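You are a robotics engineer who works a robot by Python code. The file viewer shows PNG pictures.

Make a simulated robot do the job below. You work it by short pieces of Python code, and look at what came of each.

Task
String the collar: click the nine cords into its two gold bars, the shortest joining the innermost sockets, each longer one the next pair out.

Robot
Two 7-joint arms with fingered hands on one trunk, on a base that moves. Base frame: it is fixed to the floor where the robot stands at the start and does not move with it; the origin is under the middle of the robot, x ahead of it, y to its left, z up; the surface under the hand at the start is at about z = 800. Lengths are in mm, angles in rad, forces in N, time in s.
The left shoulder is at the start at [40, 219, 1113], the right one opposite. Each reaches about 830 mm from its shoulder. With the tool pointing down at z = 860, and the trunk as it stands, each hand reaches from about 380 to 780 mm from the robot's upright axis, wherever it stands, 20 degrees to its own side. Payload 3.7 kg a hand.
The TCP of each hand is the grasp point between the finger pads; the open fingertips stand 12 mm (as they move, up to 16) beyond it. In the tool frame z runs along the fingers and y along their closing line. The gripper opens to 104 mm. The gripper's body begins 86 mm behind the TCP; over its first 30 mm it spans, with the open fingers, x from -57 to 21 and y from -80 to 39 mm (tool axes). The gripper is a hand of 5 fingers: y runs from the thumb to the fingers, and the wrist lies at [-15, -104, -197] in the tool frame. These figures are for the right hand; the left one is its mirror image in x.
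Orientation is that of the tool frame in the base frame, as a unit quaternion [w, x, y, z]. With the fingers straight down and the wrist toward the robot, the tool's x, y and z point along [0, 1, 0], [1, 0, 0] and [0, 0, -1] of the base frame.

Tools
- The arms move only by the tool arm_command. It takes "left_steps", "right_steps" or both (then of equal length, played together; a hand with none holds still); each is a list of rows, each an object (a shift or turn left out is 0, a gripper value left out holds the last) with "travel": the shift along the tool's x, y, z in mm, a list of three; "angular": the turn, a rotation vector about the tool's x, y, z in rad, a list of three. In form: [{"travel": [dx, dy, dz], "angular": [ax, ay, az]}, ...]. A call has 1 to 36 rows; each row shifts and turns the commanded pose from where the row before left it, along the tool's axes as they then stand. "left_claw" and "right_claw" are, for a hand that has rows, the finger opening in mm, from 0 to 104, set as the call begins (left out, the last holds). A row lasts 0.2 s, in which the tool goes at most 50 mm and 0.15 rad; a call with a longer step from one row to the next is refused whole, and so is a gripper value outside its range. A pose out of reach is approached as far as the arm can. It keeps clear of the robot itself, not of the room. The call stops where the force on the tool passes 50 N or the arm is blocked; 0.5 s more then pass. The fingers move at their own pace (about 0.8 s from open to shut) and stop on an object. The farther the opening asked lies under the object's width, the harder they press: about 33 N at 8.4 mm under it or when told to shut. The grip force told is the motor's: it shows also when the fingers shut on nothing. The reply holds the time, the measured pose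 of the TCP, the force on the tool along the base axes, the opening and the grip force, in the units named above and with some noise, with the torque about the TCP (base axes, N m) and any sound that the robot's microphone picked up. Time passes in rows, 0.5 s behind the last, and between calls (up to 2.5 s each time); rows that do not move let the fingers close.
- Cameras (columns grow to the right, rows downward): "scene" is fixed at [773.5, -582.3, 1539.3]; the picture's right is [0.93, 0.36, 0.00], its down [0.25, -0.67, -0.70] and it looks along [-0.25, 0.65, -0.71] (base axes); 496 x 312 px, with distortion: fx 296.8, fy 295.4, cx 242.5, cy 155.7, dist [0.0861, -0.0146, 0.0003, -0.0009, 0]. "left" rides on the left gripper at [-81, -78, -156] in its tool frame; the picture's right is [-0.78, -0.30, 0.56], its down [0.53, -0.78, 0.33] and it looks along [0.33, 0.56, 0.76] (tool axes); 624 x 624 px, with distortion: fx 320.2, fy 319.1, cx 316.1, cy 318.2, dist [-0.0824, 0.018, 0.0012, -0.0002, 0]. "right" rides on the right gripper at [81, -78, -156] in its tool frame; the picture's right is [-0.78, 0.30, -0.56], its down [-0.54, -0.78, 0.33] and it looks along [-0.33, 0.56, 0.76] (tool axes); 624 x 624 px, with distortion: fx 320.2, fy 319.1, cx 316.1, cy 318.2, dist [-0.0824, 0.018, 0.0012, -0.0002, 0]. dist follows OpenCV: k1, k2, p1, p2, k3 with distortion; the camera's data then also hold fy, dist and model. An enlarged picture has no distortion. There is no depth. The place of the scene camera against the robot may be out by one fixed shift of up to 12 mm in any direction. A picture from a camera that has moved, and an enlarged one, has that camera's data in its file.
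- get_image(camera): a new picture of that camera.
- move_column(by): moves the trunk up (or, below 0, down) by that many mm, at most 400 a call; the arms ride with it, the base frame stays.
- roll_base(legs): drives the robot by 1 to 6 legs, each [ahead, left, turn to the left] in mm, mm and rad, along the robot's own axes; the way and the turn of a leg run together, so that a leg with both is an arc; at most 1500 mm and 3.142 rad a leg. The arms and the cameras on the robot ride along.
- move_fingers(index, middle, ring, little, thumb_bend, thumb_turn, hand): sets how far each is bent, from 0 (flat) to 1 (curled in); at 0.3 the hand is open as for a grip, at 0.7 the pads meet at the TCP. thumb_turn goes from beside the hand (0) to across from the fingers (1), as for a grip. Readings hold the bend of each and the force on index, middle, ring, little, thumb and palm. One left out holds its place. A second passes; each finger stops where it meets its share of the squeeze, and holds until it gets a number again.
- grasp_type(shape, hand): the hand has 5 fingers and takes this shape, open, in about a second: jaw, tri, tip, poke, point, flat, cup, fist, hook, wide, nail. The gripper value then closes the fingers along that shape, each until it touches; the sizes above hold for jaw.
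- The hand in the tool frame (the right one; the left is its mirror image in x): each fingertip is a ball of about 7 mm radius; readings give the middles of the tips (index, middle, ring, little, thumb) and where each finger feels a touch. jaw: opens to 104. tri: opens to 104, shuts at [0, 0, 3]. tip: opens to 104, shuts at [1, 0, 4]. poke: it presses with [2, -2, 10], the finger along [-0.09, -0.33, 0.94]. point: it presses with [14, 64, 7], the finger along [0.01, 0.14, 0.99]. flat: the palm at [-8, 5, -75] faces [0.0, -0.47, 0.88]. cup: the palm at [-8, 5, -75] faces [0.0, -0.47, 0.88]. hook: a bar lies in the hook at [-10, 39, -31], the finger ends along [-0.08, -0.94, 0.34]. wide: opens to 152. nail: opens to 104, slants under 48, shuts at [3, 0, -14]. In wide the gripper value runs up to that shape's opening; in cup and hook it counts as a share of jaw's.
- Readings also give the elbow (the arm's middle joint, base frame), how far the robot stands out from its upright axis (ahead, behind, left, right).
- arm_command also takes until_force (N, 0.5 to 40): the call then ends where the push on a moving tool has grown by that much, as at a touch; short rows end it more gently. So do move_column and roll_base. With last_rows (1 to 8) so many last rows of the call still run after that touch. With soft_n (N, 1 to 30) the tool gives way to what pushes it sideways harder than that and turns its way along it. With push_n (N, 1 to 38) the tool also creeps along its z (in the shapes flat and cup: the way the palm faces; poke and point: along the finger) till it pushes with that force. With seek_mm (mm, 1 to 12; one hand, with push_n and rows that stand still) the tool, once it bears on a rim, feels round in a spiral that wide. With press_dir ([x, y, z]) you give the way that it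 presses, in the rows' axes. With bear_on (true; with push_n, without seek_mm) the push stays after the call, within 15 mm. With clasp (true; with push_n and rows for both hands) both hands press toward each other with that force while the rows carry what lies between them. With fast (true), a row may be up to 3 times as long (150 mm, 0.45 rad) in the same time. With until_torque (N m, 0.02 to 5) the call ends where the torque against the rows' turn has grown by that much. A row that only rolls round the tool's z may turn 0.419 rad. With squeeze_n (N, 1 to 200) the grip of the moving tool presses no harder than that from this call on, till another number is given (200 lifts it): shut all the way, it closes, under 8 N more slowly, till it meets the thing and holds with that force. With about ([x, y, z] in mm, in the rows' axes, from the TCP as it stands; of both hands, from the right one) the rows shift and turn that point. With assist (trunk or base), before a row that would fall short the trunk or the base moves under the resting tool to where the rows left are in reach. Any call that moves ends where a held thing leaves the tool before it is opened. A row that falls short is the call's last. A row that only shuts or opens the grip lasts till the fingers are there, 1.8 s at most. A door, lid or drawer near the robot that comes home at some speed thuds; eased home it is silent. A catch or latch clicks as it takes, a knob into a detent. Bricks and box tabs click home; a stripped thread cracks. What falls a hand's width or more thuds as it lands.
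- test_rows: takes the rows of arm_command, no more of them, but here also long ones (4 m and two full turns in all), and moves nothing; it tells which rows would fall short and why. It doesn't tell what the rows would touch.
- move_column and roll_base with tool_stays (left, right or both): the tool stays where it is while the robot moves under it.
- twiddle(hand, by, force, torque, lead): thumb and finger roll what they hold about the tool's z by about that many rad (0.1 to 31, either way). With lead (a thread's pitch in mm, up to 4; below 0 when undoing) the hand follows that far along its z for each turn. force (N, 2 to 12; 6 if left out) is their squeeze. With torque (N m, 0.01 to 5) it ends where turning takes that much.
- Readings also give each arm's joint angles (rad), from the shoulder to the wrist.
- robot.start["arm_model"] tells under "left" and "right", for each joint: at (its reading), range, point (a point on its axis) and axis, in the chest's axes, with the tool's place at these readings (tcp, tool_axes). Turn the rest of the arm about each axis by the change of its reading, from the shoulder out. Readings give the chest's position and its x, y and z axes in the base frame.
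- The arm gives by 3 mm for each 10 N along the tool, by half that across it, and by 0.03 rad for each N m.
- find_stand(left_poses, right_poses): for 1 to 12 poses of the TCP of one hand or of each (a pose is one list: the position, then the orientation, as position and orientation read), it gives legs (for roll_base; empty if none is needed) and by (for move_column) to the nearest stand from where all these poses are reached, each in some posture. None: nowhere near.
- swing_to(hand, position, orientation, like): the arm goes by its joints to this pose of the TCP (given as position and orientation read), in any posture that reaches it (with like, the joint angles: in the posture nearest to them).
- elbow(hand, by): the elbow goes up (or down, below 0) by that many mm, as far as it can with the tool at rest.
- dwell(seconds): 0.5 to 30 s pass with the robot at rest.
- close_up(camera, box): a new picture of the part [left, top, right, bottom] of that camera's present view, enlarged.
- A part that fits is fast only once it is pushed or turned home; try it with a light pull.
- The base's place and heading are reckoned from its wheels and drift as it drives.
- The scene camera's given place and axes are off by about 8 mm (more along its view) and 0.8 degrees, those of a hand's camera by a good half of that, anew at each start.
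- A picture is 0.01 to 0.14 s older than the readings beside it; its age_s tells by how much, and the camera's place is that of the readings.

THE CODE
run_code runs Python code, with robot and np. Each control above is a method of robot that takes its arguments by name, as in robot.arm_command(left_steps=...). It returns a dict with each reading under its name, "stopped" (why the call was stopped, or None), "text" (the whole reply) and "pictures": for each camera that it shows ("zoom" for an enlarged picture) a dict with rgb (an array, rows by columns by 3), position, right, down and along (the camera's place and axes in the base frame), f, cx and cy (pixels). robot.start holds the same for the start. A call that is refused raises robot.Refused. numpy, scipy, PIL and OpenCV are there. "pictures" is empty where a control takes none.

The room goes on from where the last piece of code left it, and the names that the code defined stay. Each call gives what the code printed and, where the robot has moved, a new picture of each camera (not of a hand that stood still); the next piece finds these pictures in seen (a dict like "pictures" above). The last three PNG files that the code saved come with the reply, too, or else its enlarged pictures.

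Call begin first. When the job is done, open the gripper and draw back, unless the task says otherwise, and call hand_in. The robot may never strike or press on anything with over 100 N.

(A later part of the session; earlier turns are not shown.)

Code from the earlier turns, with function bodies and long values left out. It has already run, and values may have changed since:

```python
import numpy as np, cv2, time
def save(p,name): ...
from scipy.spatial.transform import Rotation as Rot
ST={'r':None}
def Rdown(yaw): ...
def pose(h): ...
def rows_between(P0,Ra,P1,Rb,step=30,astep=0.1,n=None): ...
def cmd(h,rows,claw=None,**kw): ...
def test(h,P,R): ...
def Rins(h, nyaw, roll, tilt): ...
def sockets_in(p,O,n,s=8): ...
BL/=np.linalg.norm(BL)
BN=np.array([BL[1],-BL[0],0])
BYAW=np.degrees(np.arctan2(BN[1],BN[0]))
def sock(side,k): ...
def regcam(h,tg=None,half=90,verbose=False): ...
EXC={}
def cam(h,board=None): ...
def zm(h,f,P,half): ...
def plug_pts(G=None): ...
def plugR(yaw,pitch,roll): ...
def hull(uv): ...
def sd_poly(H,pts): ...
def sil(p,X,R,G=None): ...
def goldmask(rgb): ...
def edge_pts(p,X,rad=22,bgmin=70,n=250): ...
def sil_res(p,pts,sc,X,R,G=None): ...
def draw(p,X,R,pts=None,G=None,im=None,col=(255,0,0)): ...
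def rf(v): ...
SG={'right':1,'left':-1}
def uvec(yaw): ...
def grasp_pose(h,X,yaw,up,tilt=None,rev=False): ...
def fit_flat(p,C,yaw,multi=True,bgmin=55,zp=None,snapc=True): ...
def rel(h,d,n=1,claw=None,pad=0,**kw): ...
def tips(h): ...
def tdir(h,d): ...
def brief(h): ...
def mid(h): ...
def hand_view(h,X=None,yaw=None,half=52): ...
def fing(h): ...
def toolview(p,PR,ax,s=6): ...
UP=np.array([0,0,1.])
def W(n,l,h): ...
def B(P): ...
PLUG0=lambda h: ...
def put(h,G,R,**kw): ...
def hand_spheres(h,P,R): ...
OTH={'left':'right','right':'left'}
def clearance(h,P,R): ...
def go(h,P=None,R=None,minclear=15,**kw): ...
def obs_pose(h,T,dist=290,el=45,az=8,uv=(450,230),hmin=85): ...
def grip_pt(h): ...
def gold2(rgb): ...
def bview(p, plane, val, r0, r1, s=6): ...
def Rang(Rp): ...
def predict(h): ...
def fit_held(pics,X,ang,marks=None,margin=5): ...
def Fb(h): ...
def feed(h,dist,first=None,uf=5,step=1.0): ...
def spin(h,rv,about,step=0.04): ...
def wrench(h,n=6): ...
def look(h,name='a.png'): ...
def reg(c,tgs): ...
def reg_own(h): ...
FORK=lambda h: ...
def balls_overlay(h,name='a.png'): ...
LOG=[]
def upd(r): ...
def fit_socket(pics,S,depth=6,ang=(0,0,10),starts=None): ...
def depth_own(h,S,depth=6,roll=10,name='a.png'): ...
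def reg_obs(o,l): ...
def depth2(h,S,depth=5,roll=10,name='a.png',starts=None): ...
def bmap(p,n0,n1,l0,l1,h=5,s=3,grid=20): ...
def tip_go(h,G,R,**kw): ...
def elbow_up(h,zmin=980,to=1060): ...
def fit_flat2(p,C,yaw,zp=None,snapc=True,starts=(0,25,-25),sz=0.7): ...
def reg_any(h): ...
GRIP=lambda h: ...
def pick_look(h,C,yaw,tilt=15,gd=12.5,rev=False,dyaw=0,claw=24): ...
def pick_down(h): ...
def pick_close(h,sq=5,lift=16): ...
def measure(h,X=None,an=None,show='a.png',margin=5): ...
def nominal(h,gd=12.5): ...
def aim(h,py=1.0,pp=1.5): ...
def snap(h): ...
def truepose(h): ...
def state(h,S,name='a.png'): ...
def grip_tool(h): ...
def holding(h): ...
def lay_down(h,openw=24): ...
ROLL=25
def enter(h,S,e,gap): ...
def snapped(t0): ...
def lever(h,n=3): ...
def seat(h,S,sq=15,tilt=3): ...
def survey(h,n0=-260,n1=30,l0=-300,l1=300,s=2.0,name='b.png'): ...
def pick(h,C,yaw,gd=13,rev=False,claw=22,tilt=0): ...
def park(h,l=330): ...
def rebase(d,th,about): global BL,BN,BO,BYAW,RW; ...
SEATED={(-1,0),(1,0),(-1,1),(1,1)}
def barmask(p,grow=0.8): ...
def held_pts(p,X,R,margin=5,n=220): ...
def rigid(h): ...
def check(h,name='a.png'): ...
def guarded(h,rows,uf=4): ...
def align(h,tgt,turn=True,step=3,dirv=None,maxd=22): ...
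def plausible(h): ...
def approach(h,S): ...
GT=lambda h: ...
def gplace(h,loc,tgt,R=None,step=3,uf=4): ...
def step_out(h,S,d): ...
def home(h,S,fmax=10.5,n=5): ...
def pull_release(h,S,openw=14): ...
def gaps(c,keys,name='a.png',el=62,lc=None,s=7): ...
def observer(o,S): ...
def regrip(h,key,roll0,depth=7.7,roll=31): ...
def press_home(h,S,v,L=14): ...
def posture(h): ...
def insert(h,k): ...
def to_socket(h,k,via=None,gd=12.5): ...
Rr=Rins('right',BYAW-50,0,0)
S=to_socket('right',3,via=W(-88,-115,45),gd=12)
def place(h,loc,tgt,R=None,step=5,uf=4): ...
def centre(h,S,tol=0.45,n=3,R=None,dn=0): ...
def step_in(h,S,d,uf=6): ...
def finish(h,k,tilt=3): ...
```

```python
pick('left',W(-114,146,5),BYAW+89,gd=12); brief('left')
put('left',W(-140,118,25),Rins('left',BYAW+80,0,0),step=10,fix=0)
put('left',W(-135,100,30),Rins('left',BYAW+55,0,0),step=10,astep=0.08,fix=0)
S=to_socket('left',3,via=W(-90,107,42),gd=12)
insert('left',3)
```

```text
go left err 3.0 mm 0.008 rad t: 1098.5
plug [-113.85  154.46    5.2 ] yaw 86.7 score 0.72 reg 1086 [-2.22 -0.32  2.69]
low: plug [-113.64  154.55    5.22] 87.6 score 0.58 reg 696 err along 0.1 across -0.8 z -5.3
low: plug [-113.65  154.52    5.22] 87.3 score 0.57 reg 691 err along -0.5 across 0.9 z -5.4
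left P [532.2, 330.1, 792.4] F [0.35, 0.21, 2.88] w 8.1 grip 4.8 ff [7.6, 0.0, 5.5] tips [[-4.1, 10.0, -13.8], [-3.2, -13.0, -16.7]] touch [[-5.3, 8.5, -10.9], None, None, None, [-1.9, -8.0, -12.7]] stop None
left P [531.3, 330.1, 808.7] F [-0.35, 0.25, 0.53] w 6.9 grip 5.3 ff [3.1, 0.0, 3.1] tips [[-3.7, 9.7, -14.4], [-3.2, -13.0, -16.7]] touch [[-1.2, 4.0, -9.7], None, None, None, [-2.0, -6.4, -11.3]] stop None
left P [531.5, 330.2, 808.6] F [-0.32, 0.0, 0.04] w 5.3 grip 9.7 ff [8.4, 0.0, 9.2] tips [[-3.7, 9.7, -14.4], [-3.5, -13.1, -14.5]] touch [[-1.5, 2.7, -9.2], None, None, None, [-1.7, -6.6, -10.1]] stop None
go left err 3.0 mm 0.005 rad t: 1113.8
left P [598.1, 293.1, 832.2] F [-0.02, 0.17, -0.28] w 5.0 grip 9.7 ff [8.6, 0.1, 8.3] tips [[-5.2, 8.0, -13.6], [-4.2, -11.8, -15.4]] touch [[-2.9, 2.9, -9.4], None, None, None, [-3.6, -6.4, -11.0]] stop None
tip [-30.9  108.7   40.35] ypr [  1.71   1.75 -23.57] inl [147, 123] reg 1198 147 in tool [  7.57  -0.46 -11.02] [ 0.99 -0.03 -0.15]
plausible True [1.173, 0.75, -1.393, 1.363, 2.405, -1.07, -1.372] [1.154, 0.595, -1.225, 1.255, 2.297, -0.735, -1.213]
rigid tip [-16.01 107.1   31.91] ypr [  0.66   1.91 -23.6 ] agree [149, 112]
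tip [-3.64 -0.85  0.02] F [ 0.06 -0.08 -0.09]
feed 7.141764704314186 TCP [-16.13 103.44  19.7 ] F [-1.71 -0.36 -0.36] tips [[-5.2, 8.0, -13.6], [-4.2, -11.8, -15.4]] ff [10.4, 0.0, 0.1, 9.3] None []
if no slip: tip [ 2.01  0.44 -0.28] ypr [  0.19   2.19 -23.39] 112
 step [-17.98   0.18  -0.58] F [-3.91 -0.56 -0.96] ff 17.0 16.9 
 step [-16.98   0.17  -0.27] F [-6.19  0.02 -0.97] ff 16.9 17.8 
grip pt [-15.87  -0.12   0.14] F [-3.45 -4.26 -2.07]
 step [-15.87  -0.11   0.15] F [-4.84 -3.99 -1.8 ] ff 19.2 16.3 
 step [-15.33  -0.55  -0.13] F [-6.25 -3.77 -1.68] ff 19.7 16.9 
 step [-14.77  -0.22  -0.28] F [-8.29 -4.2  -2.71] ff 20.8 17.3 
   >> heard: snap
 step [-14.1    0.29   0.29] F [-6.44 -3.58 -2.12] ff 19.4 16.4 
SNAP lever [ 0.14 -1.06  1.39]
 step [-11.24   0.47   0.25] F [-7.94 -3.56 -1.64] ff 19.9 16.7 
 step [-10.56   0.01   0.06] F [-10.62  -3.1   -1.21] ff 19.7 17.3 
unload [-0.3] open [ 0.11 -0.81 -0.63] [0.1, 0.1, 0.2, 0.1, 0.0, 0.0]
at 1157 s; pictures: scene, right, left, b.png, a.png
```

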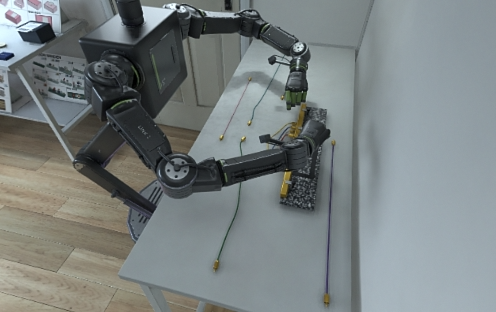

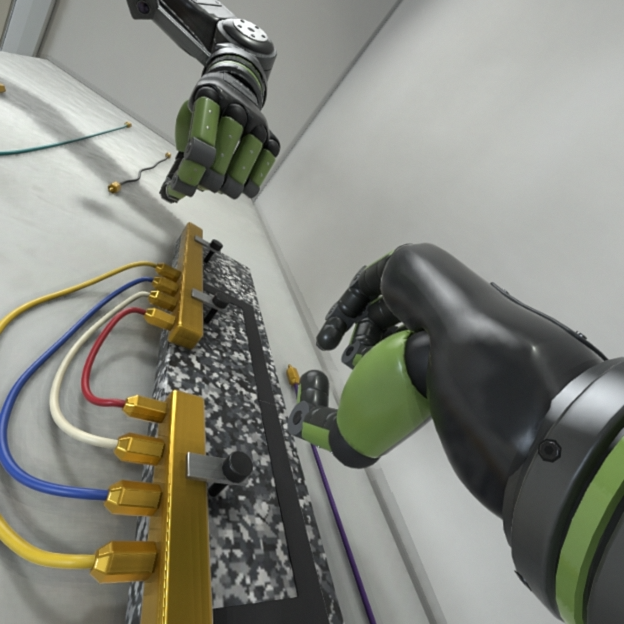

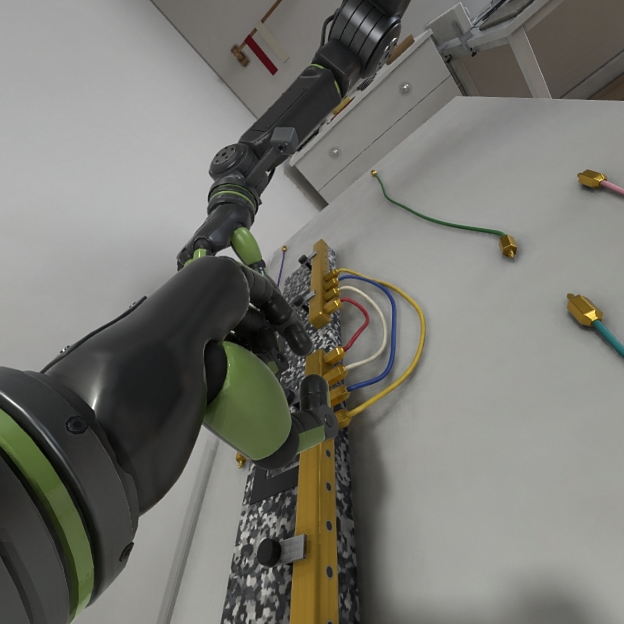

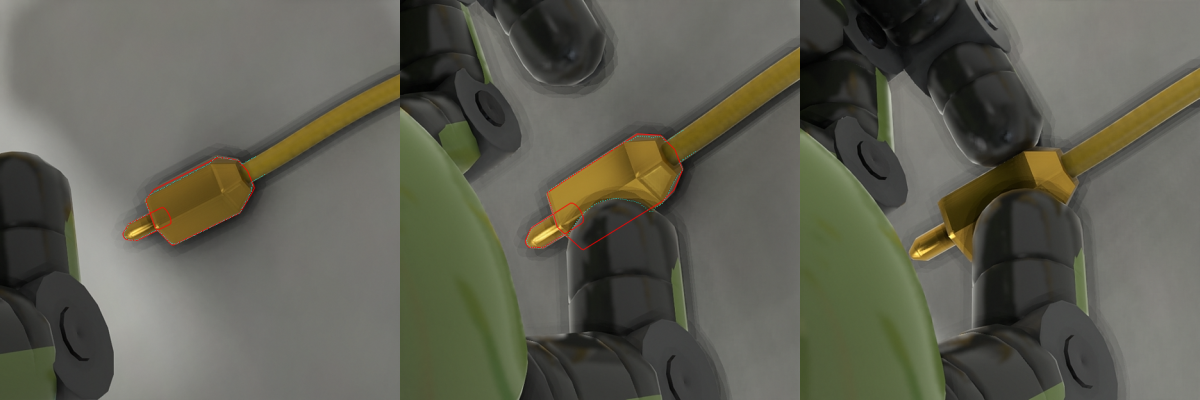

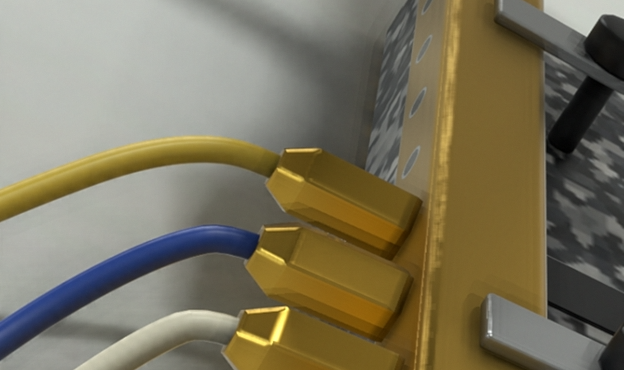

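```python
import inspect
park('left'); park('right')
go('left',W(-70,190,170),Rdown(BYAW-40),fix=0); elbow_up('left')
f=survey('left',-340,60,-100,760,s=1.4)
sc=snap('scene') if False else None
```

```text
go left err 4.7 mm 0.003 rad t: 1160.5
go right err 3.5 mm 0.000 rad t: 1161.5
go right err 4.8 mm 0.006 rad t: 1164.5
at 1166 s; pictures: scene, right, left, b.png
```

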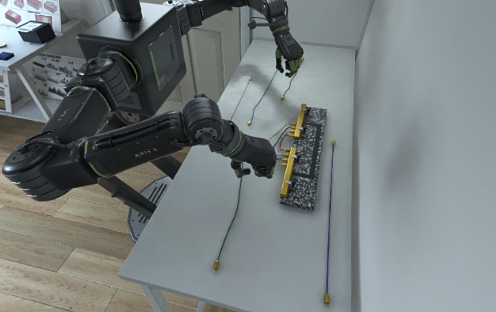

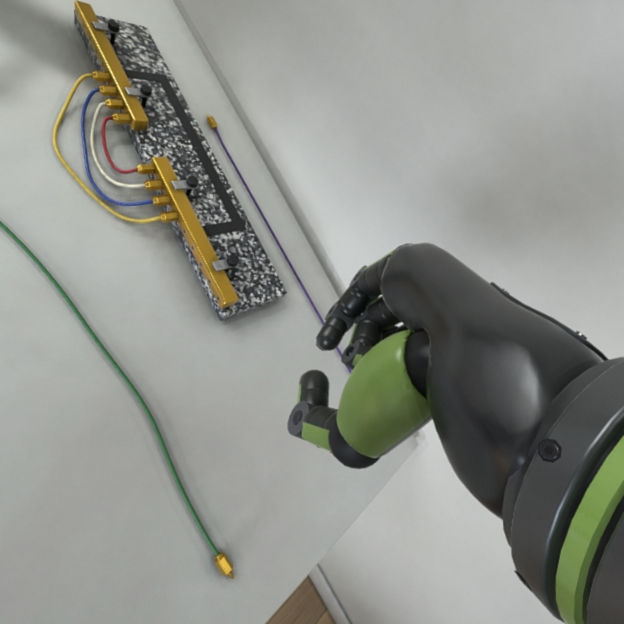

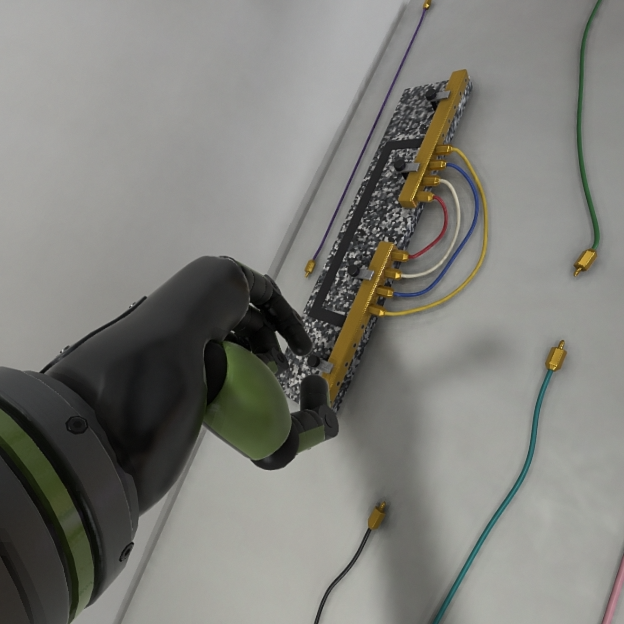

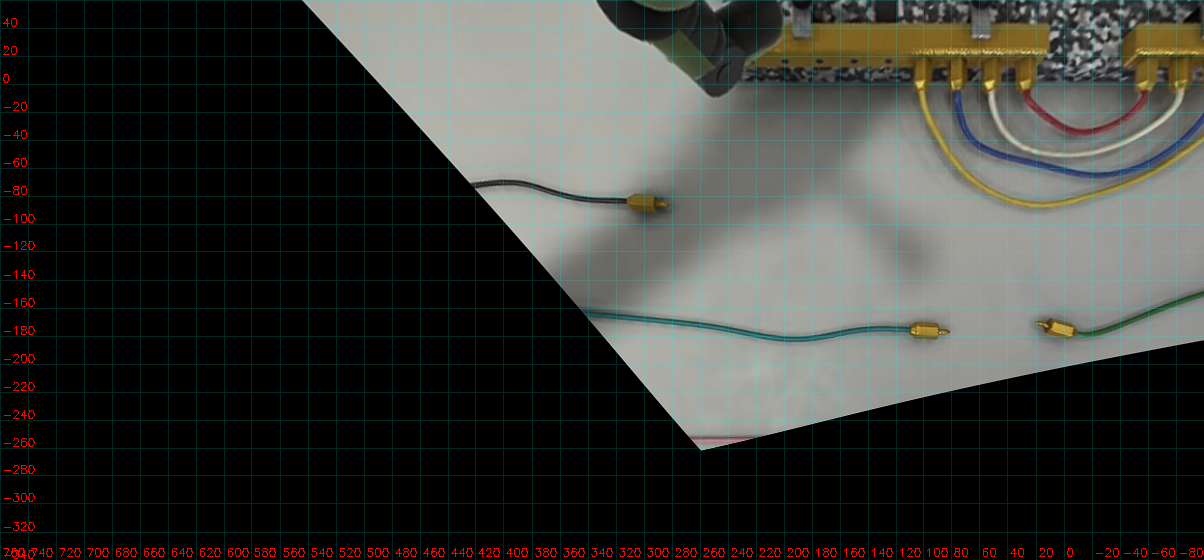

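```python
print(ST['r']['text'])
for yaw in (-93,-70):
  R=Rins('right',BYAW+yaw,0,0)
  for l in (301,240):
    print(yaw,l,test('right',W(-85,l,75)-R@GRIP('right'),R)['text'][:400])
R=Rins('right',BYAW-93,0,0)
def qpose(P,R):
    q=Rot.from_matrix(R).as_quat(); return list(map(float,P))+[float(q[3]),float(q[0]),float(q[1]),float(q[2])]
print(robot.find_stand(right_poses=[qpose(W(-85,301,z)-R@GRIP('right'),R) for z in (5,75)])['text'])
```

```text
t: 1166.1
left_position: [567.5, 378.6, 974.6]
left_orientation: [-0.002, 0.884, 0.467, 0.002]
left_contact_force: [-0.2, 0.7, 0.0]
left_ft_torque: [0.01, -0.01, -0.01]
left_width: 14.4
left_finger_force: 0.1
left_shape: nail
left_bend: [0.73, 0.93, 0.95, 0.96, 0.5, 1.0]
left_finger forces: [0.0, 0.0, 0.0, 0.0, 0.0, 0.0]
left_fingertips: [[-2.3, 13.9, -13.8], [7.9, -4.8, -48.4], [24.9, -7.2, -55.7], [36.2, -9.3, -61.8], [-2.2, -14.3, -15.3]]
left_joint angles: [1.665, 1.093, -1.501, 2.047, 1.503, -1.065, 0.291]
left_elbow: [283.5, 657.0, 1136.3]
right_position: [633.6, -141.9, 1012.0]
right_orientation: [-0.002, 0.416, 0.909, 0.002]
right_contact_force: [-0.3, 0.4, -1.1]
right_ft_torque: [-0.01, -0.01, 0.0]
right_width: 14.5
right_finger_force: 0.0
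right_shape: nail
right_bend: [0.73, 0.93, 0.95, 0.96, 0.5, 1.0]
right_finger forces: [0.0, 0.0, 0.1, 0.0, 0.0, 0.0]
right_fingertips: [[2.6, 15.0, -12.8], [-8.8, -2.8, -46.9], [-25.6, -6.4, -56.3], [-36.2, -8.0, -62.1], [3.0, -15.0, -14.4]]
right_joint angles: [1.724, 1.347, -1.456, 1.812, 1.754, -1.178, -0.133]
right_elbow: [317.5, -362.7, 1134.4]
left joints allow a turn about the tool's z of: [3.142, -2.967]
trunk travel left (down, up): [-352.0, 120.0]
robot x, y, heading: [133.5, 145.5, 0.105]
stands out: [522.0, 370.0, 558.0, 589.0]
chest position: [135.3, 144.6, 1120.0]
chest axes: [[0.9944, 0.1059, -0.0012], [-0.1059, 0.9944, 0.0004], [0.0013, -0.0003, 1.0]]
-93 301 right hand would fall short: row 14, 15 (row 14: joint 2 at its end (1 is at the shoulder); short by 19.0 mm and 0.017 rad; no clear posture reaches the last pose from here; it does with the base 71.0 mm ahead and 71.0 to the left; it does with the tool turned by [0.524, 0.017, 0.0] rad about the base axes; with assist the robot looks for a place from which the rows are in reach)
right fingertips 
-93 240 right hand would fall short: row 14 (row 14: joint 2 at its end (1 is at the shoulder); short by 6.0 mm and 0.0 rad; no clear posture reaches the last pose from here; it does with the base 71.0 mm ahead and 71.0 to the left; it does with the tool turned by [0.262, 0.017, 0.0] rad about the base axes; with assist the robot looks for a place from which the rows are in reach)
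right fingertips at the 
-70 301 right hand would fall short: row 15 (row 15: joint 2 at its end (1 is at the shoulder); short by 28.0 mm and 0.017 rad; no clear posture reaches the last pose from here; it does with the base 71.0 mm ahead and 71.0 to the left; it does with the tool turned by [0.244, -0.087, 0.0] rad about the base axes; with assist the robot looks for a place from which the rows are in reach)
right fingertips at 
-70 240 every row is in reach
right fingertips at the last pose, as now bent (base frame): [[562.0, 434.0, 878.0], [551.0, 416.0, 912.0], [555.0, 399.0, 921.0], [559.0, 389.0, 927.0], [535.0, 421.0, 880.0]]
legs: [[0.0, 150.0, 0.0]]
by: 0.0
at 1166 s; pictures: scene
```

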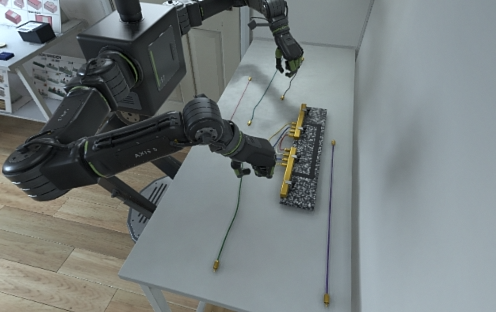

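```python
park('left',l=400)
r=upd(robot.roll_base(legs=[[0,160,0]])); print(r['stopped'],r['robot x, y, heading'])
h='right'
pick(h,W(-85,301,5),BYAW-93,gd=12,claw=22)
```

```text
None [117.1, 305.0, 0.107]
plug [-84.76 298.59   5.06] yaw -94.4 score 0.77 reg 0 [0. 0. 0.]
low: plug [-85.42 300.79   5.21] -95.4 score 0.50 reg 0 err along -1.4 across -1.1 z -6.0
low: plug [-85.51 299.93   5.2 ] -95.8 score 0.51 reg 0 err along -0.2 across -0.9 z -5.3
right P [544.8, 497.7, 793.7] F [0.22, -0.58, 3.09] w 8.0 grip 4.5 ff [6.0, 0.0, 4.6] tips [[4.0, 8.6, -14.4], [0.8, -12.3, -15.4]] touch [[4.0, 7.6, -11.1], None, None, None, [2.2, -8.1, -13.2]] stop None
right P [544.1, 495.3, 807.0] F [0.1, 0.15, -0.41] w 6.6 grip 3.0 ff [2.7, 0.0, 2.5] tips [[4.0, 8.6, -14.4], [1.7, -13.2, -16.0]] touch [[1.3, 4.8, -9.9], None, None, None, [1.0, -7.1, -11.0]] stop None
at 1189 s; pictures: scene, right, left, b.png
```

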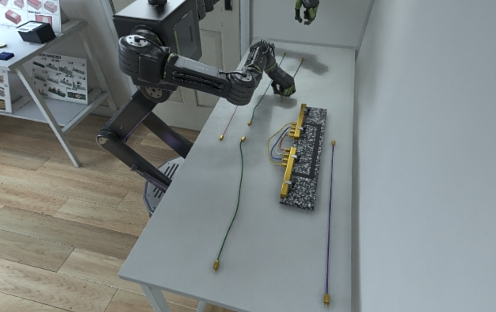

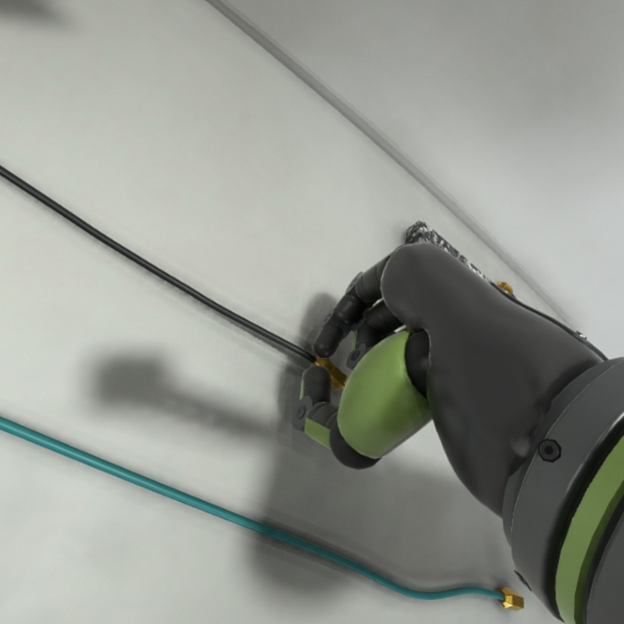

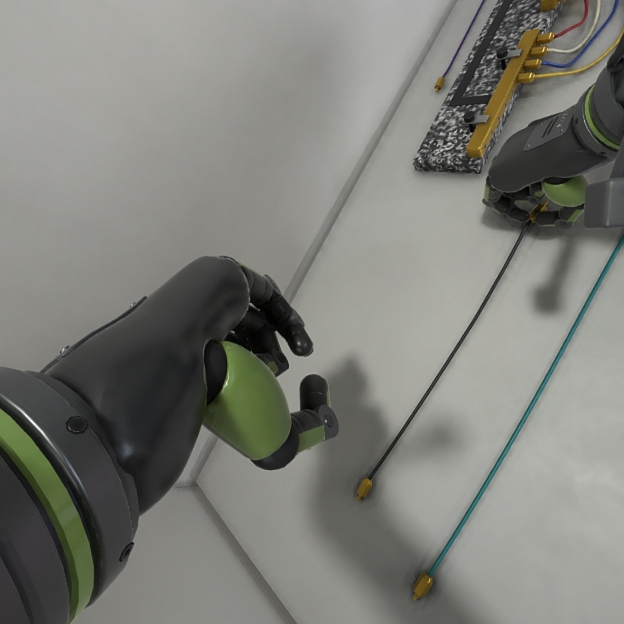

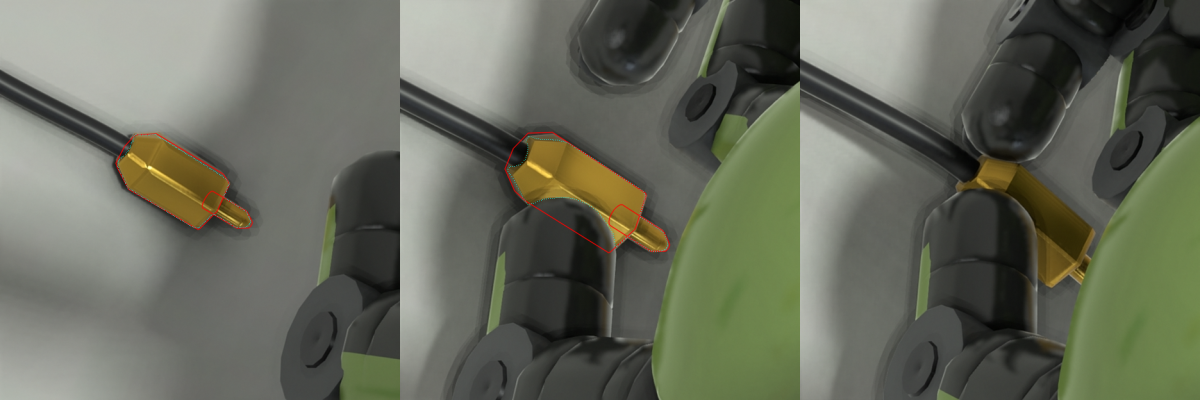

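```python
brief(h); print(B(grip_pt(h)))
lay_down(h)
pick(h,W(-85,301,5),BYAW-95,gd=10.5,claw=22); brief(h)
```

```text
right P [543.3, 496.3, 806.9] F [-0.09, -0.06, -0.14] w 6.2 grip 4.4 ff [3.9, 0.0, 3.6] tips [[4.0, 8.6, -14.4], [2.2, -13.0, -14.9]] touch [[-0.3, 2.7, -9.5], None, None, None, [1.1, -6.8, -10.3]] stop None
[-86.45 313.87  14.1 ]
down [-85.99 314.13   1.41] True
plug [-87.42 296.33   5.05] yaw -100.0 score 0.82 reg 0 [0. 0. 0.]
low: plug [-87.23 297.85   5.23] -101.8 score 0.52 reg 0 err along -0.5 across 0.9 z -5.5
low: plug [-87.64 297.96   5.22] -101.2 score 0.54 reg 0 err along -1.3 across -1.2 z -3.7
right P [543.6, 491.6, 792.2] F [0.29, -0.7, 2.78] w 9.3 grip 4.6 ff [5.0, 0.0, 3.6] tips [[4.1, 9.8, -15.0], [2.7, -12.9, -16.2]] touch [[3.9, 8.3, -11.8], None, None, None, [3.3, -7.4, -13.1]] stop None
right P [544.4, 491.5, 807.0] F [-0.49, -0.03, 0.62] w 8.8 grip 4.4 ff [2.6, 0.1, 2.6] tips [[4.8, 9.6, -14.4], [3.3, -13.1, -14.8]] touch [[4.1, 4.7, -12.5], None, None, None, [2.8, -6.4, -12.1]] stop None
right P [544.4, 491.5, 806.9] F [-0.08, 0.13, -0.1] w 6.4 grip 9.8 ff [7.3, 0.0, 7.1] tips [[3.7, 8.7, -13.7], [3.1, -12.1, -16.8]] touch [[1.0, 4.1, -10.3], None, None, None, [0.8, -6.5, -11.5]] stop None
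at 1211 s; pictures: scene, right, b.png
```

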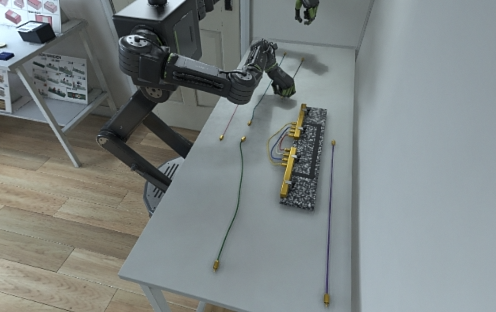

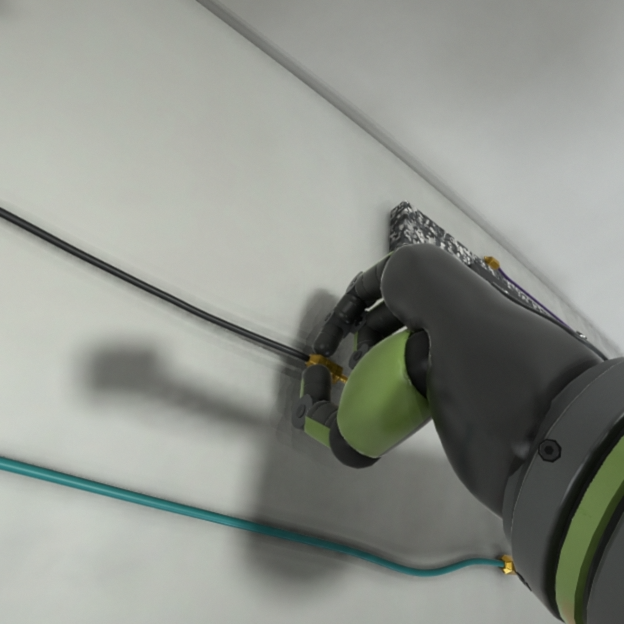

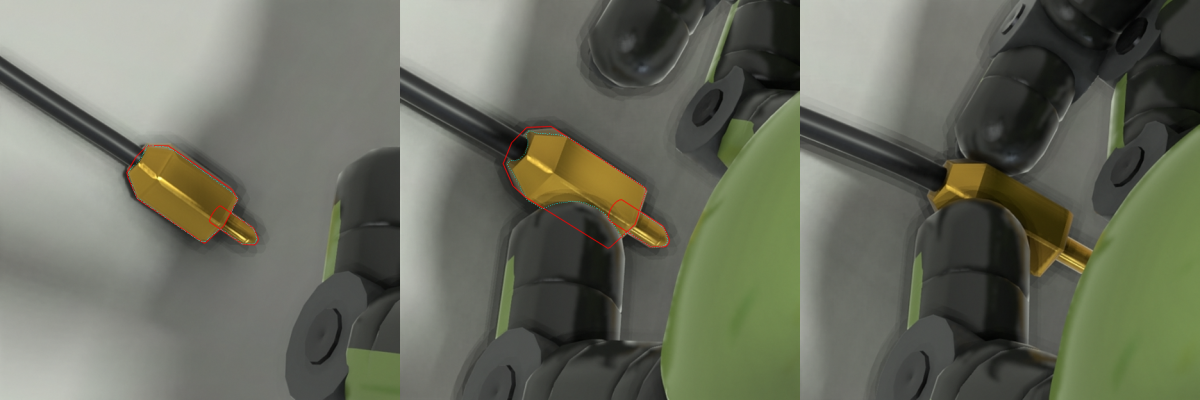

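```python
put(h,W(-125,260,35),Rins(h,BYAW-95,0,0),step=10,fix=0)
r=upd(robot.roll_base(legs=[[0,-160,0]])); print(r['stopped'],r['robot x, y, heading']); brief(h)
put(h,W(-132,-30,35),Rins(h,BYAW-85,0,0),step=12,fix=0)
put(h,W(-112,-105,40),Rins(h,BYAW-60,5,0),step=10,astep=0.08,fix=0); brief(h)
go('left',W(-70,250,190),Rdown(BYAW-40),fix=0)
f=survey('left',-260,60,-260,400,s=1.6); print(EXC['left'])
```

```text
None [133.4, 142.9, 0.109]
right P [526.7, 275.7, 827.5] F [0.8, -0.6, -0.9] w 6.4 grip 9.7 ff [8.6, 0.0, 8.2] tips [[3.7, 8.7, -13.7], [3.1, -12.5, -15.0]] touch [[0.7, 4.5, -9.5], None, None, None, [1.9, -7.2, -10.7]] stop None
go right err 4.2 mm 0.004 rad t: 1219.4
right P [561.6, 76.8, 830.1] F [0.2, -0.1, -0.6] w 6.5 grip 10.3 ff [7.7, 0.1, 7.2] tips [[3.7, 8.7, -13.7], [3.1, -12.5, -15.0]] touch [[0.5, 4.6, -9.9], None, None, None, [2.4, -6.7, -11.3]] stop None
[ 0.   -0.    0.   -0.9  -0.6  -0.61]
at 1221 s; pictures: scene, right, left, b.png
```

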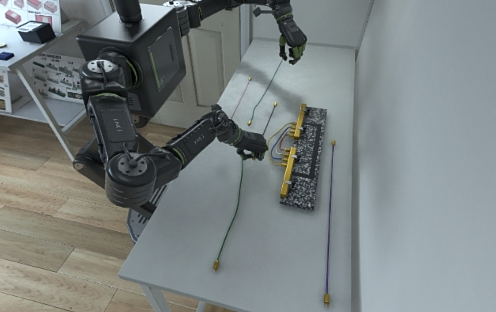

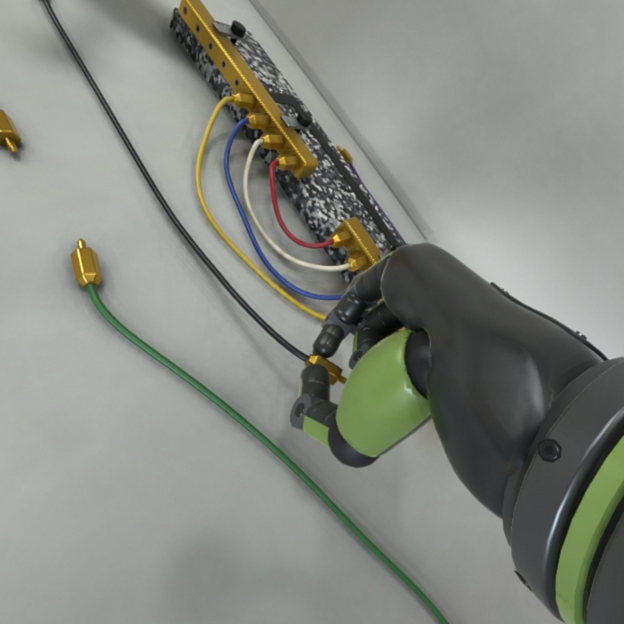

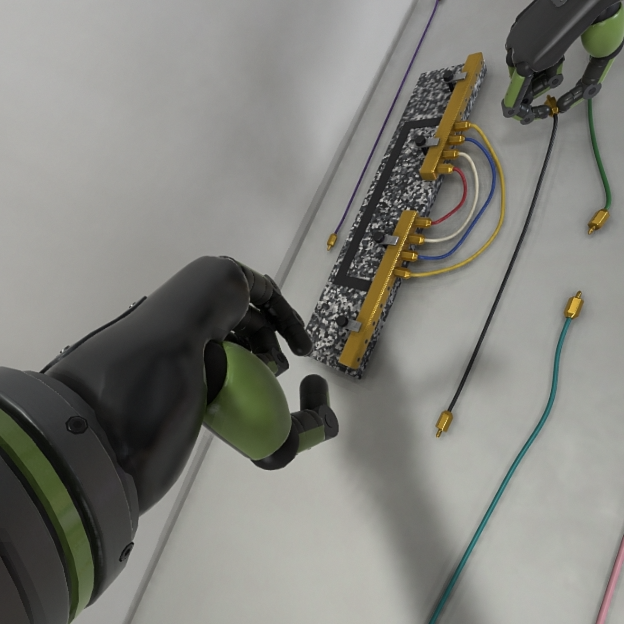

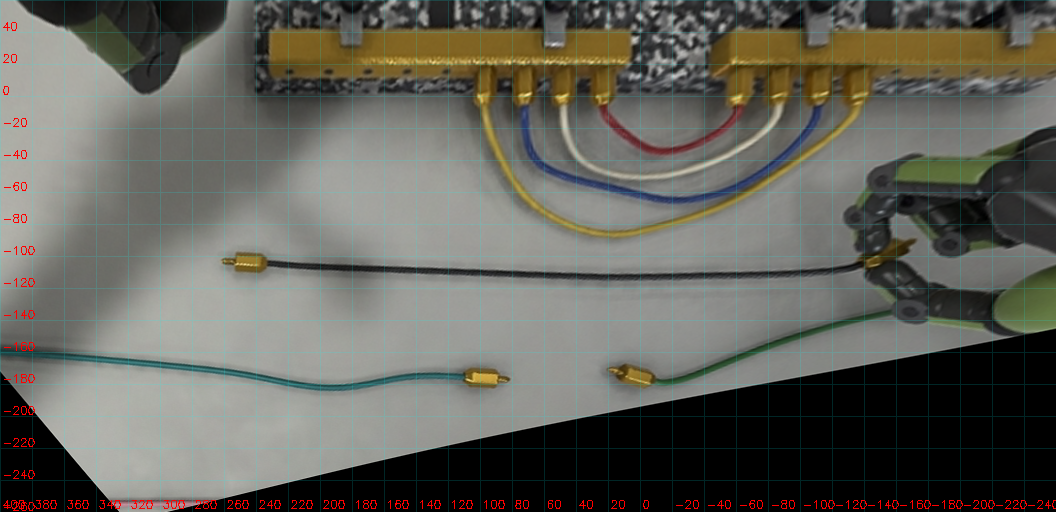

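```python
S=to_socket(h,4,via=W(-95,-130,42),gd=11)
```

```text
go left err 4.8 mm 0.006 rad t: 1227.5
right P [621.6, 66.7, 832.2] F [-0.34, 0.04, -0.11] w 6.4 grip 9.8 ff [8.2, 0.0, 8.1] tips [[3.7, 8.7, -13.7], [3.9, -11.7, -15.7]] touch [[0.9, 2.9, -9.9], None, None, None, [1.6, -6.4, -10.3]] stop None
tip [ -27.66 -131.52   41.06] ypr [-3.65  2.11 25.9 ] inl [144, 84] reg 1259 218 in tool [ -8.73  -1.4  -12.32] [-0.98 -0.06 -0.17]
plausible True [1.065, 0.482, -1.058, 1.218, 2.089, -0.794, -1.115] [1.194, 0.81, -1.452, 1.347, 2.478, -1.087, -1.45]
at 1230 s; pictures: scene, right, left, a.png
```

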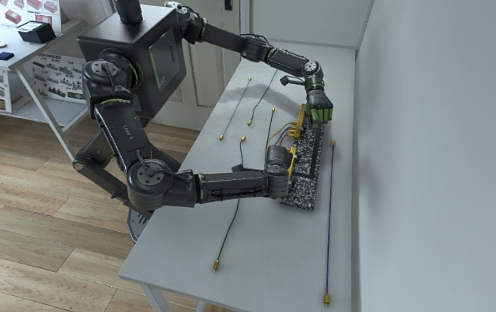

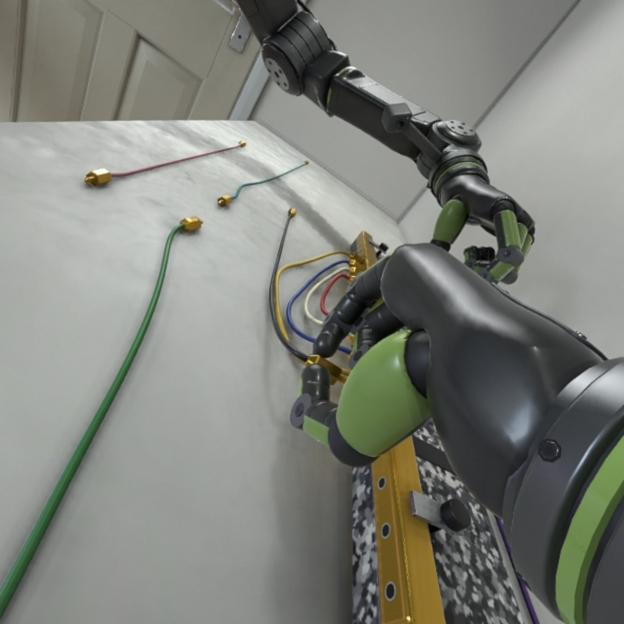

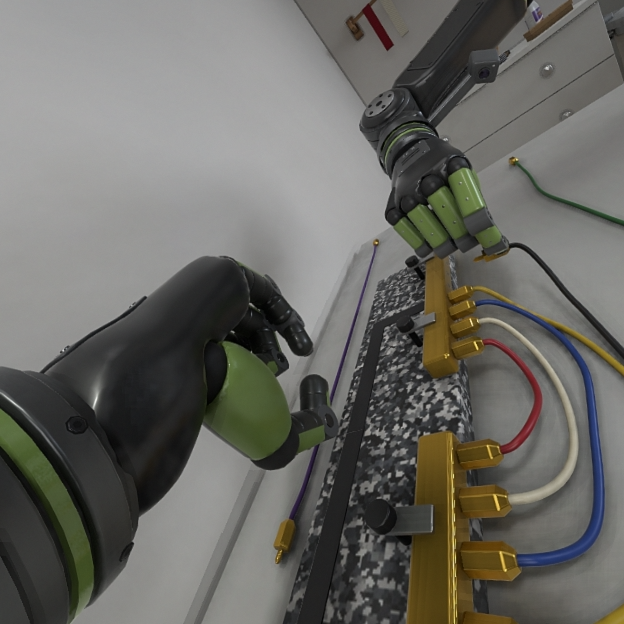

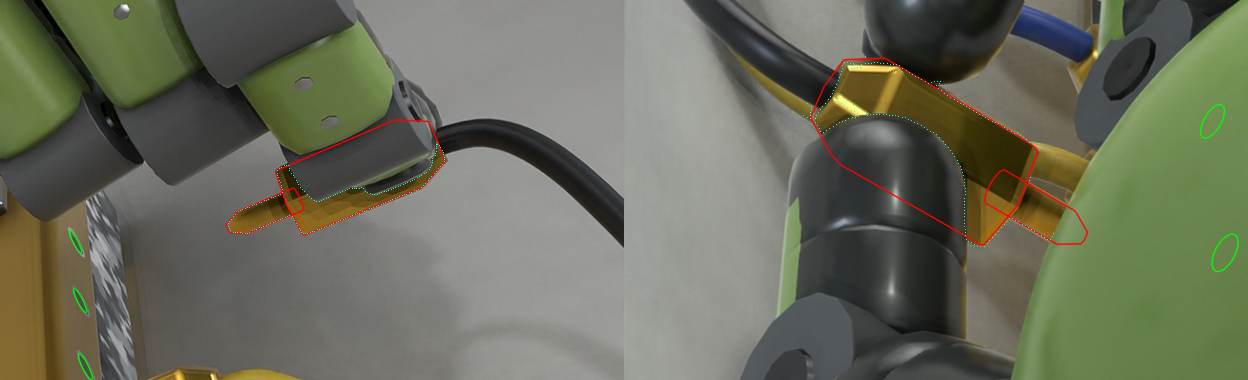

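```python
insert(h,4)
```

```text
rigid tip [ -15.45 -130.72   31.93] ypr [-0.7   1.81 25.73] agree [145, 107]
tip [-5.71  0.48  0.08] F [ 0.07 -0.18  0.13]
feed 9.21045029706919 TCP [ -16.42 -124.44   17.7 ] F [-3.01 -0.88  0.02] tips [[4.9, 8.0, -14.1], [4.9, -11.7, -15.0]] ff [8.4, 0.1, 0.0, 9.2] None []
if no slip: tip [ 3.38 -0.26 -0.08] ypr [-0.21  2.28 25.97] 194
 step [-17.89  -0.09  -0.83] F [-5.38 -0.13 -0.24] ff 15.5 16.8 
grip pt [-17.63   0.13  -0.32] F [-0.86  2.36 -3.39]
 step [-17.64   0.11  -0.31] F [-3.59  1.83 -2.08] ff 16.1 14.7 
 step [-16.83  -0.32   0.87] F [-5.52  2.38 -0.35] ff 17.5 14.6 
 step [-16.11   0.23   0.4 ] F [-6.29  3.05 -0.33] ff 18.1 14.4 
 step [-15.3    0.62   0.08] F [-7.91  2.33  0.16] ff 18.4 14.5 
 step [-14.32   0.81  -0.09] F [-6.49  3.94  0.18] ff 19.6 14.7 
   >> heard: snap
 step [-12.38   0.19   0.03] F [-5.93  4.1  -1.39] ff 20.4 15.3 
SNAP lever [1.31 3.07 3.75]
 step [-10.78  -0.18   0.48] F [-8.05  2.6  -1.1 ] ff 19.3 16.0 
 step [-10.24  -0.02   0.45] F [-10.91   3.12   0.3 ] ff 20.3 16.2 
unload [0.3] open [0.44 0.54 0.12] [0.0, 0.1, 0.1, 0.0, 0.1, 0.1]
at 1263 s; pictures: scene, right, a.png
```

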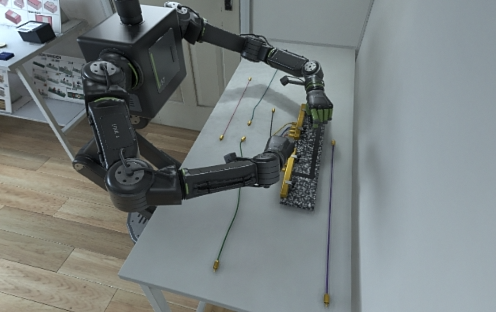

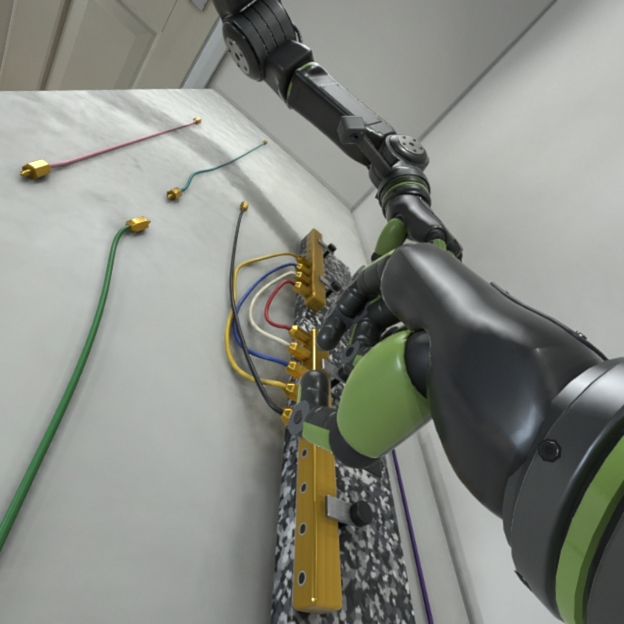

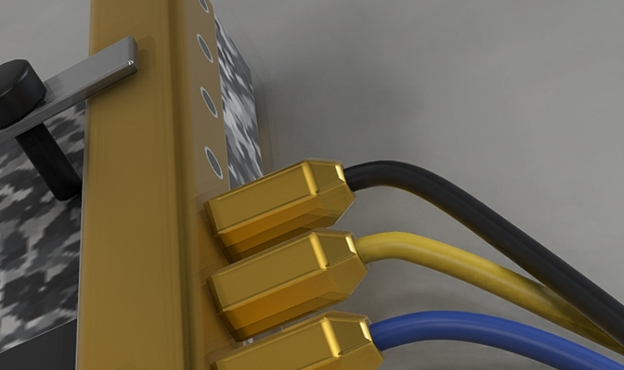

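```python
park('right')
h='left'
P0,R=pose(h); go(h,P0+UP*80,None,fix=0)
go('left',W(-70,250,190),Rdown(BYAW-40),fix=0); elbow_up(h)
f=survey('left',-260,60,-260,400,s=1.6)
```

```text
at 1271 s; pictures: scene, right, left, b.png
```

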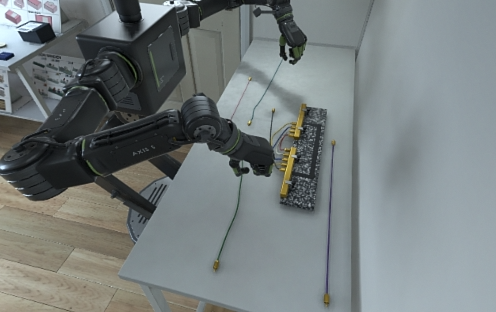

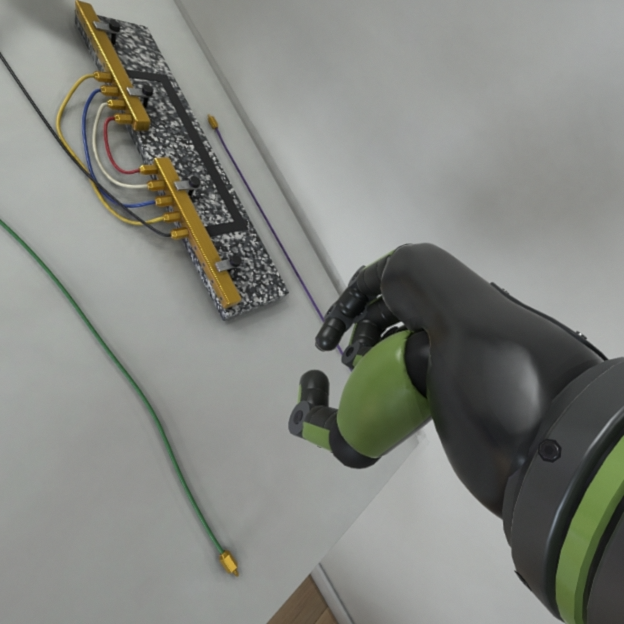

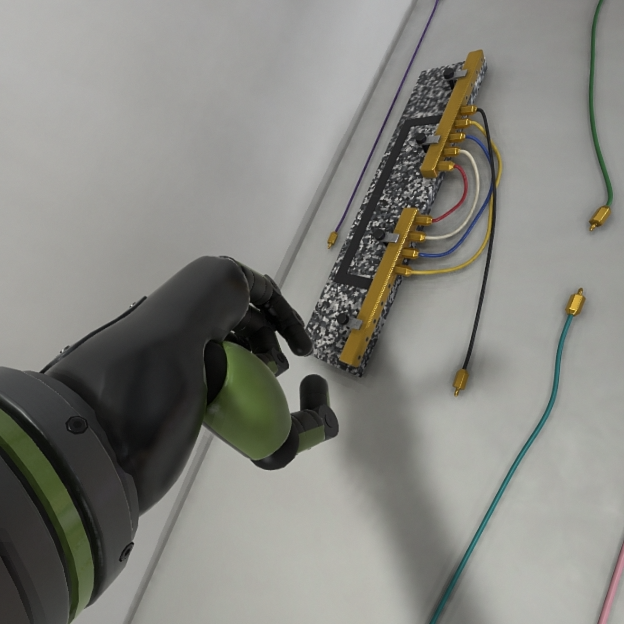

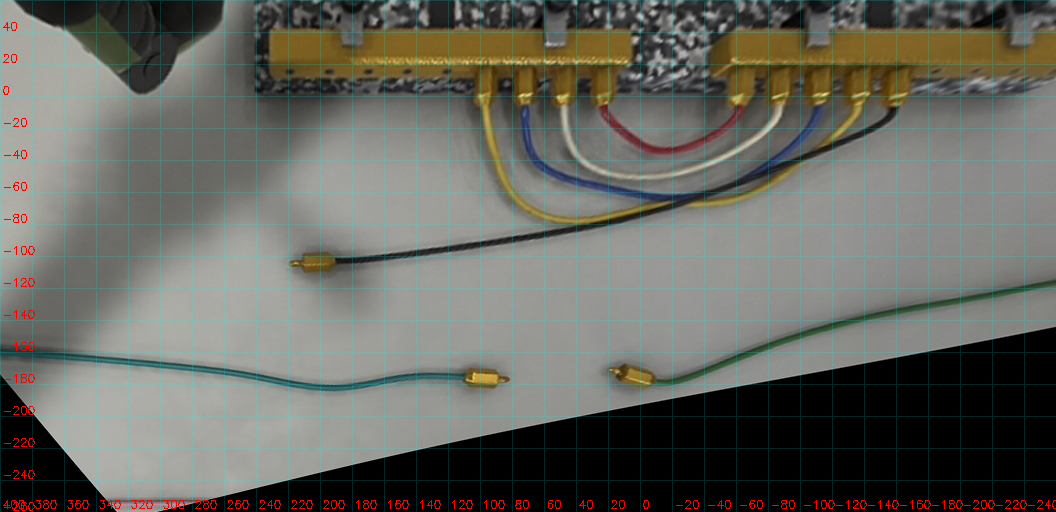

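```python
pick(h,W(-104,201,5),BYAW+92,gd=11.5,claw=22); brief(h)
```

```text
go left err 3.1 mm 0.005 rad t: 1274.0
plug [-104.64  210.96    5.16] yaw 92.6 score 0.84 reg 656 [-2.11 -2.24  0.77]
low: plug [-104.4   211.08    5.21] 93.5 score 0.57 reg 361 err along -0.3 across -0.7 z -6.0
left P [534.6, 390.0, 793.0] F [0.26, 0.44, 3.02] w 8.1 grip 5.2 ff [4.8, 0.1, 4.3] tips [[-4.0, 10.0, -13.3], [-3.1, -12.9, -15.0]] touch [[-4.1, 5.8, -12.3], None, None, None, [-2.4, -8.0, -12.7]] stop None
left P [535.0, 390.1, 807.7] F [-0.51, -0.06, 0.47] w 7.6 grip 4.8 ff [2.9, 0.1, 2.6] tips [[-3.9, 8.6, -14.7], [-3.1, -12.9, -15.0]] touch [[-1.4, 3.3, -9.9], None, None, None, [-1.2, -7.2, -12.8]] stop None
left P [535.3, 390.2, 807.6] F [0.03, 0.33, -0.03] w 6.2 grip 10.0 ff [8.1, 0.1, 8.1] tips [[-3.9, 8.6, -14.7], [-3.2, -12.2, -14.8]] touch [[0.5, 4.4, -8.9], None, None, None, [-1.5, -6.8, -10.4]] stop None
at 1287 s; pictures: scene, left, b.png
```

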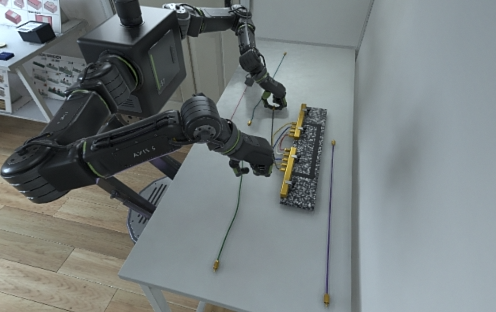

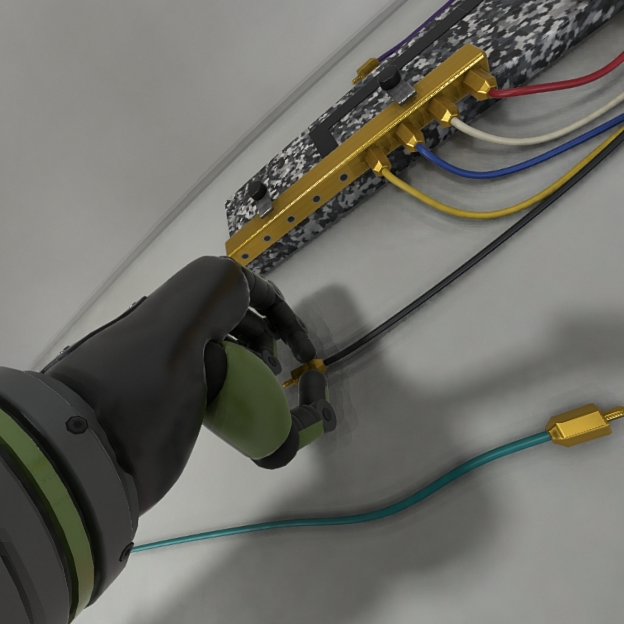

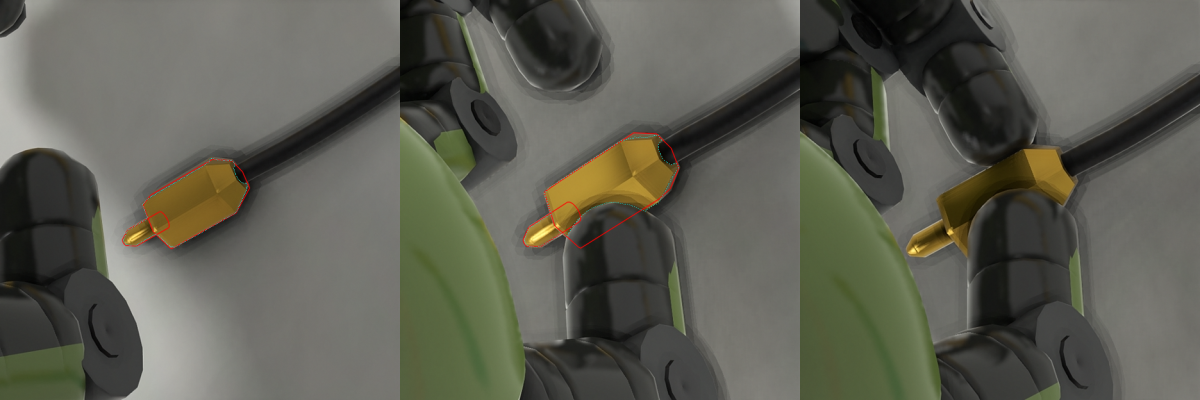

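```python
put(h,W(-150,170,28),Rins(h,BYAW+95,0,0),step=10,astep=0.08,fix=0)
put(h,W(-180,135,28),Rins(h,BYAW+90,0,0),step=10,astep=0.08,fix=0); brief(h)
put(h,W(-150,125,28),Rins(h,BYAW+55,0,0),step=10,astep=0.08,fix=0)
S=to_socket(h,4,via=W(-100,130,42),gd=11)
```

```text
left P [468.9, 315.4, 821.0] F [-1.0, 0.9, 0.1] w 6.1 grip 10.2 ff [8.3, 0.0, 8.4] tips [[-3.9, 8.6, -14.7], [-3.2, -12.2, -14.8]] touch [[0.2, 4.2, -9.7], None, None, None, [-1.5, -6.1, -10.1]] stop None
left P [595.8, 313.7, 832.0] F [0.19, 0.18, 0.09] w 5.8 grip 10.3 ff [8.6, 0.0, 8.1] tips [[-5.4, 7.8, -13.8], [-4.7, -12.5, -14.8]] touch [[-3.6, 2.7, -9.1], None, None, None, [-3.0, -7.1, -11.4]] stop None
tip [-30.82 127.46  39.73] ypr [  2.03   1.39 -23.76] inl [144, 101] reg 1095 132 in tool [  6.85  -0.49 -10.99] [ 0.99 -0.04 -0.15]
plausible True [1.154, 0.782, -1.361, 1.34, 2.403, -1.122, -1.405] [1.148, 0.539, -1.21, 1.241, 2.238, -0.719, -1.164]
at 1302 s; pictures: scene, right, left, a.png
```

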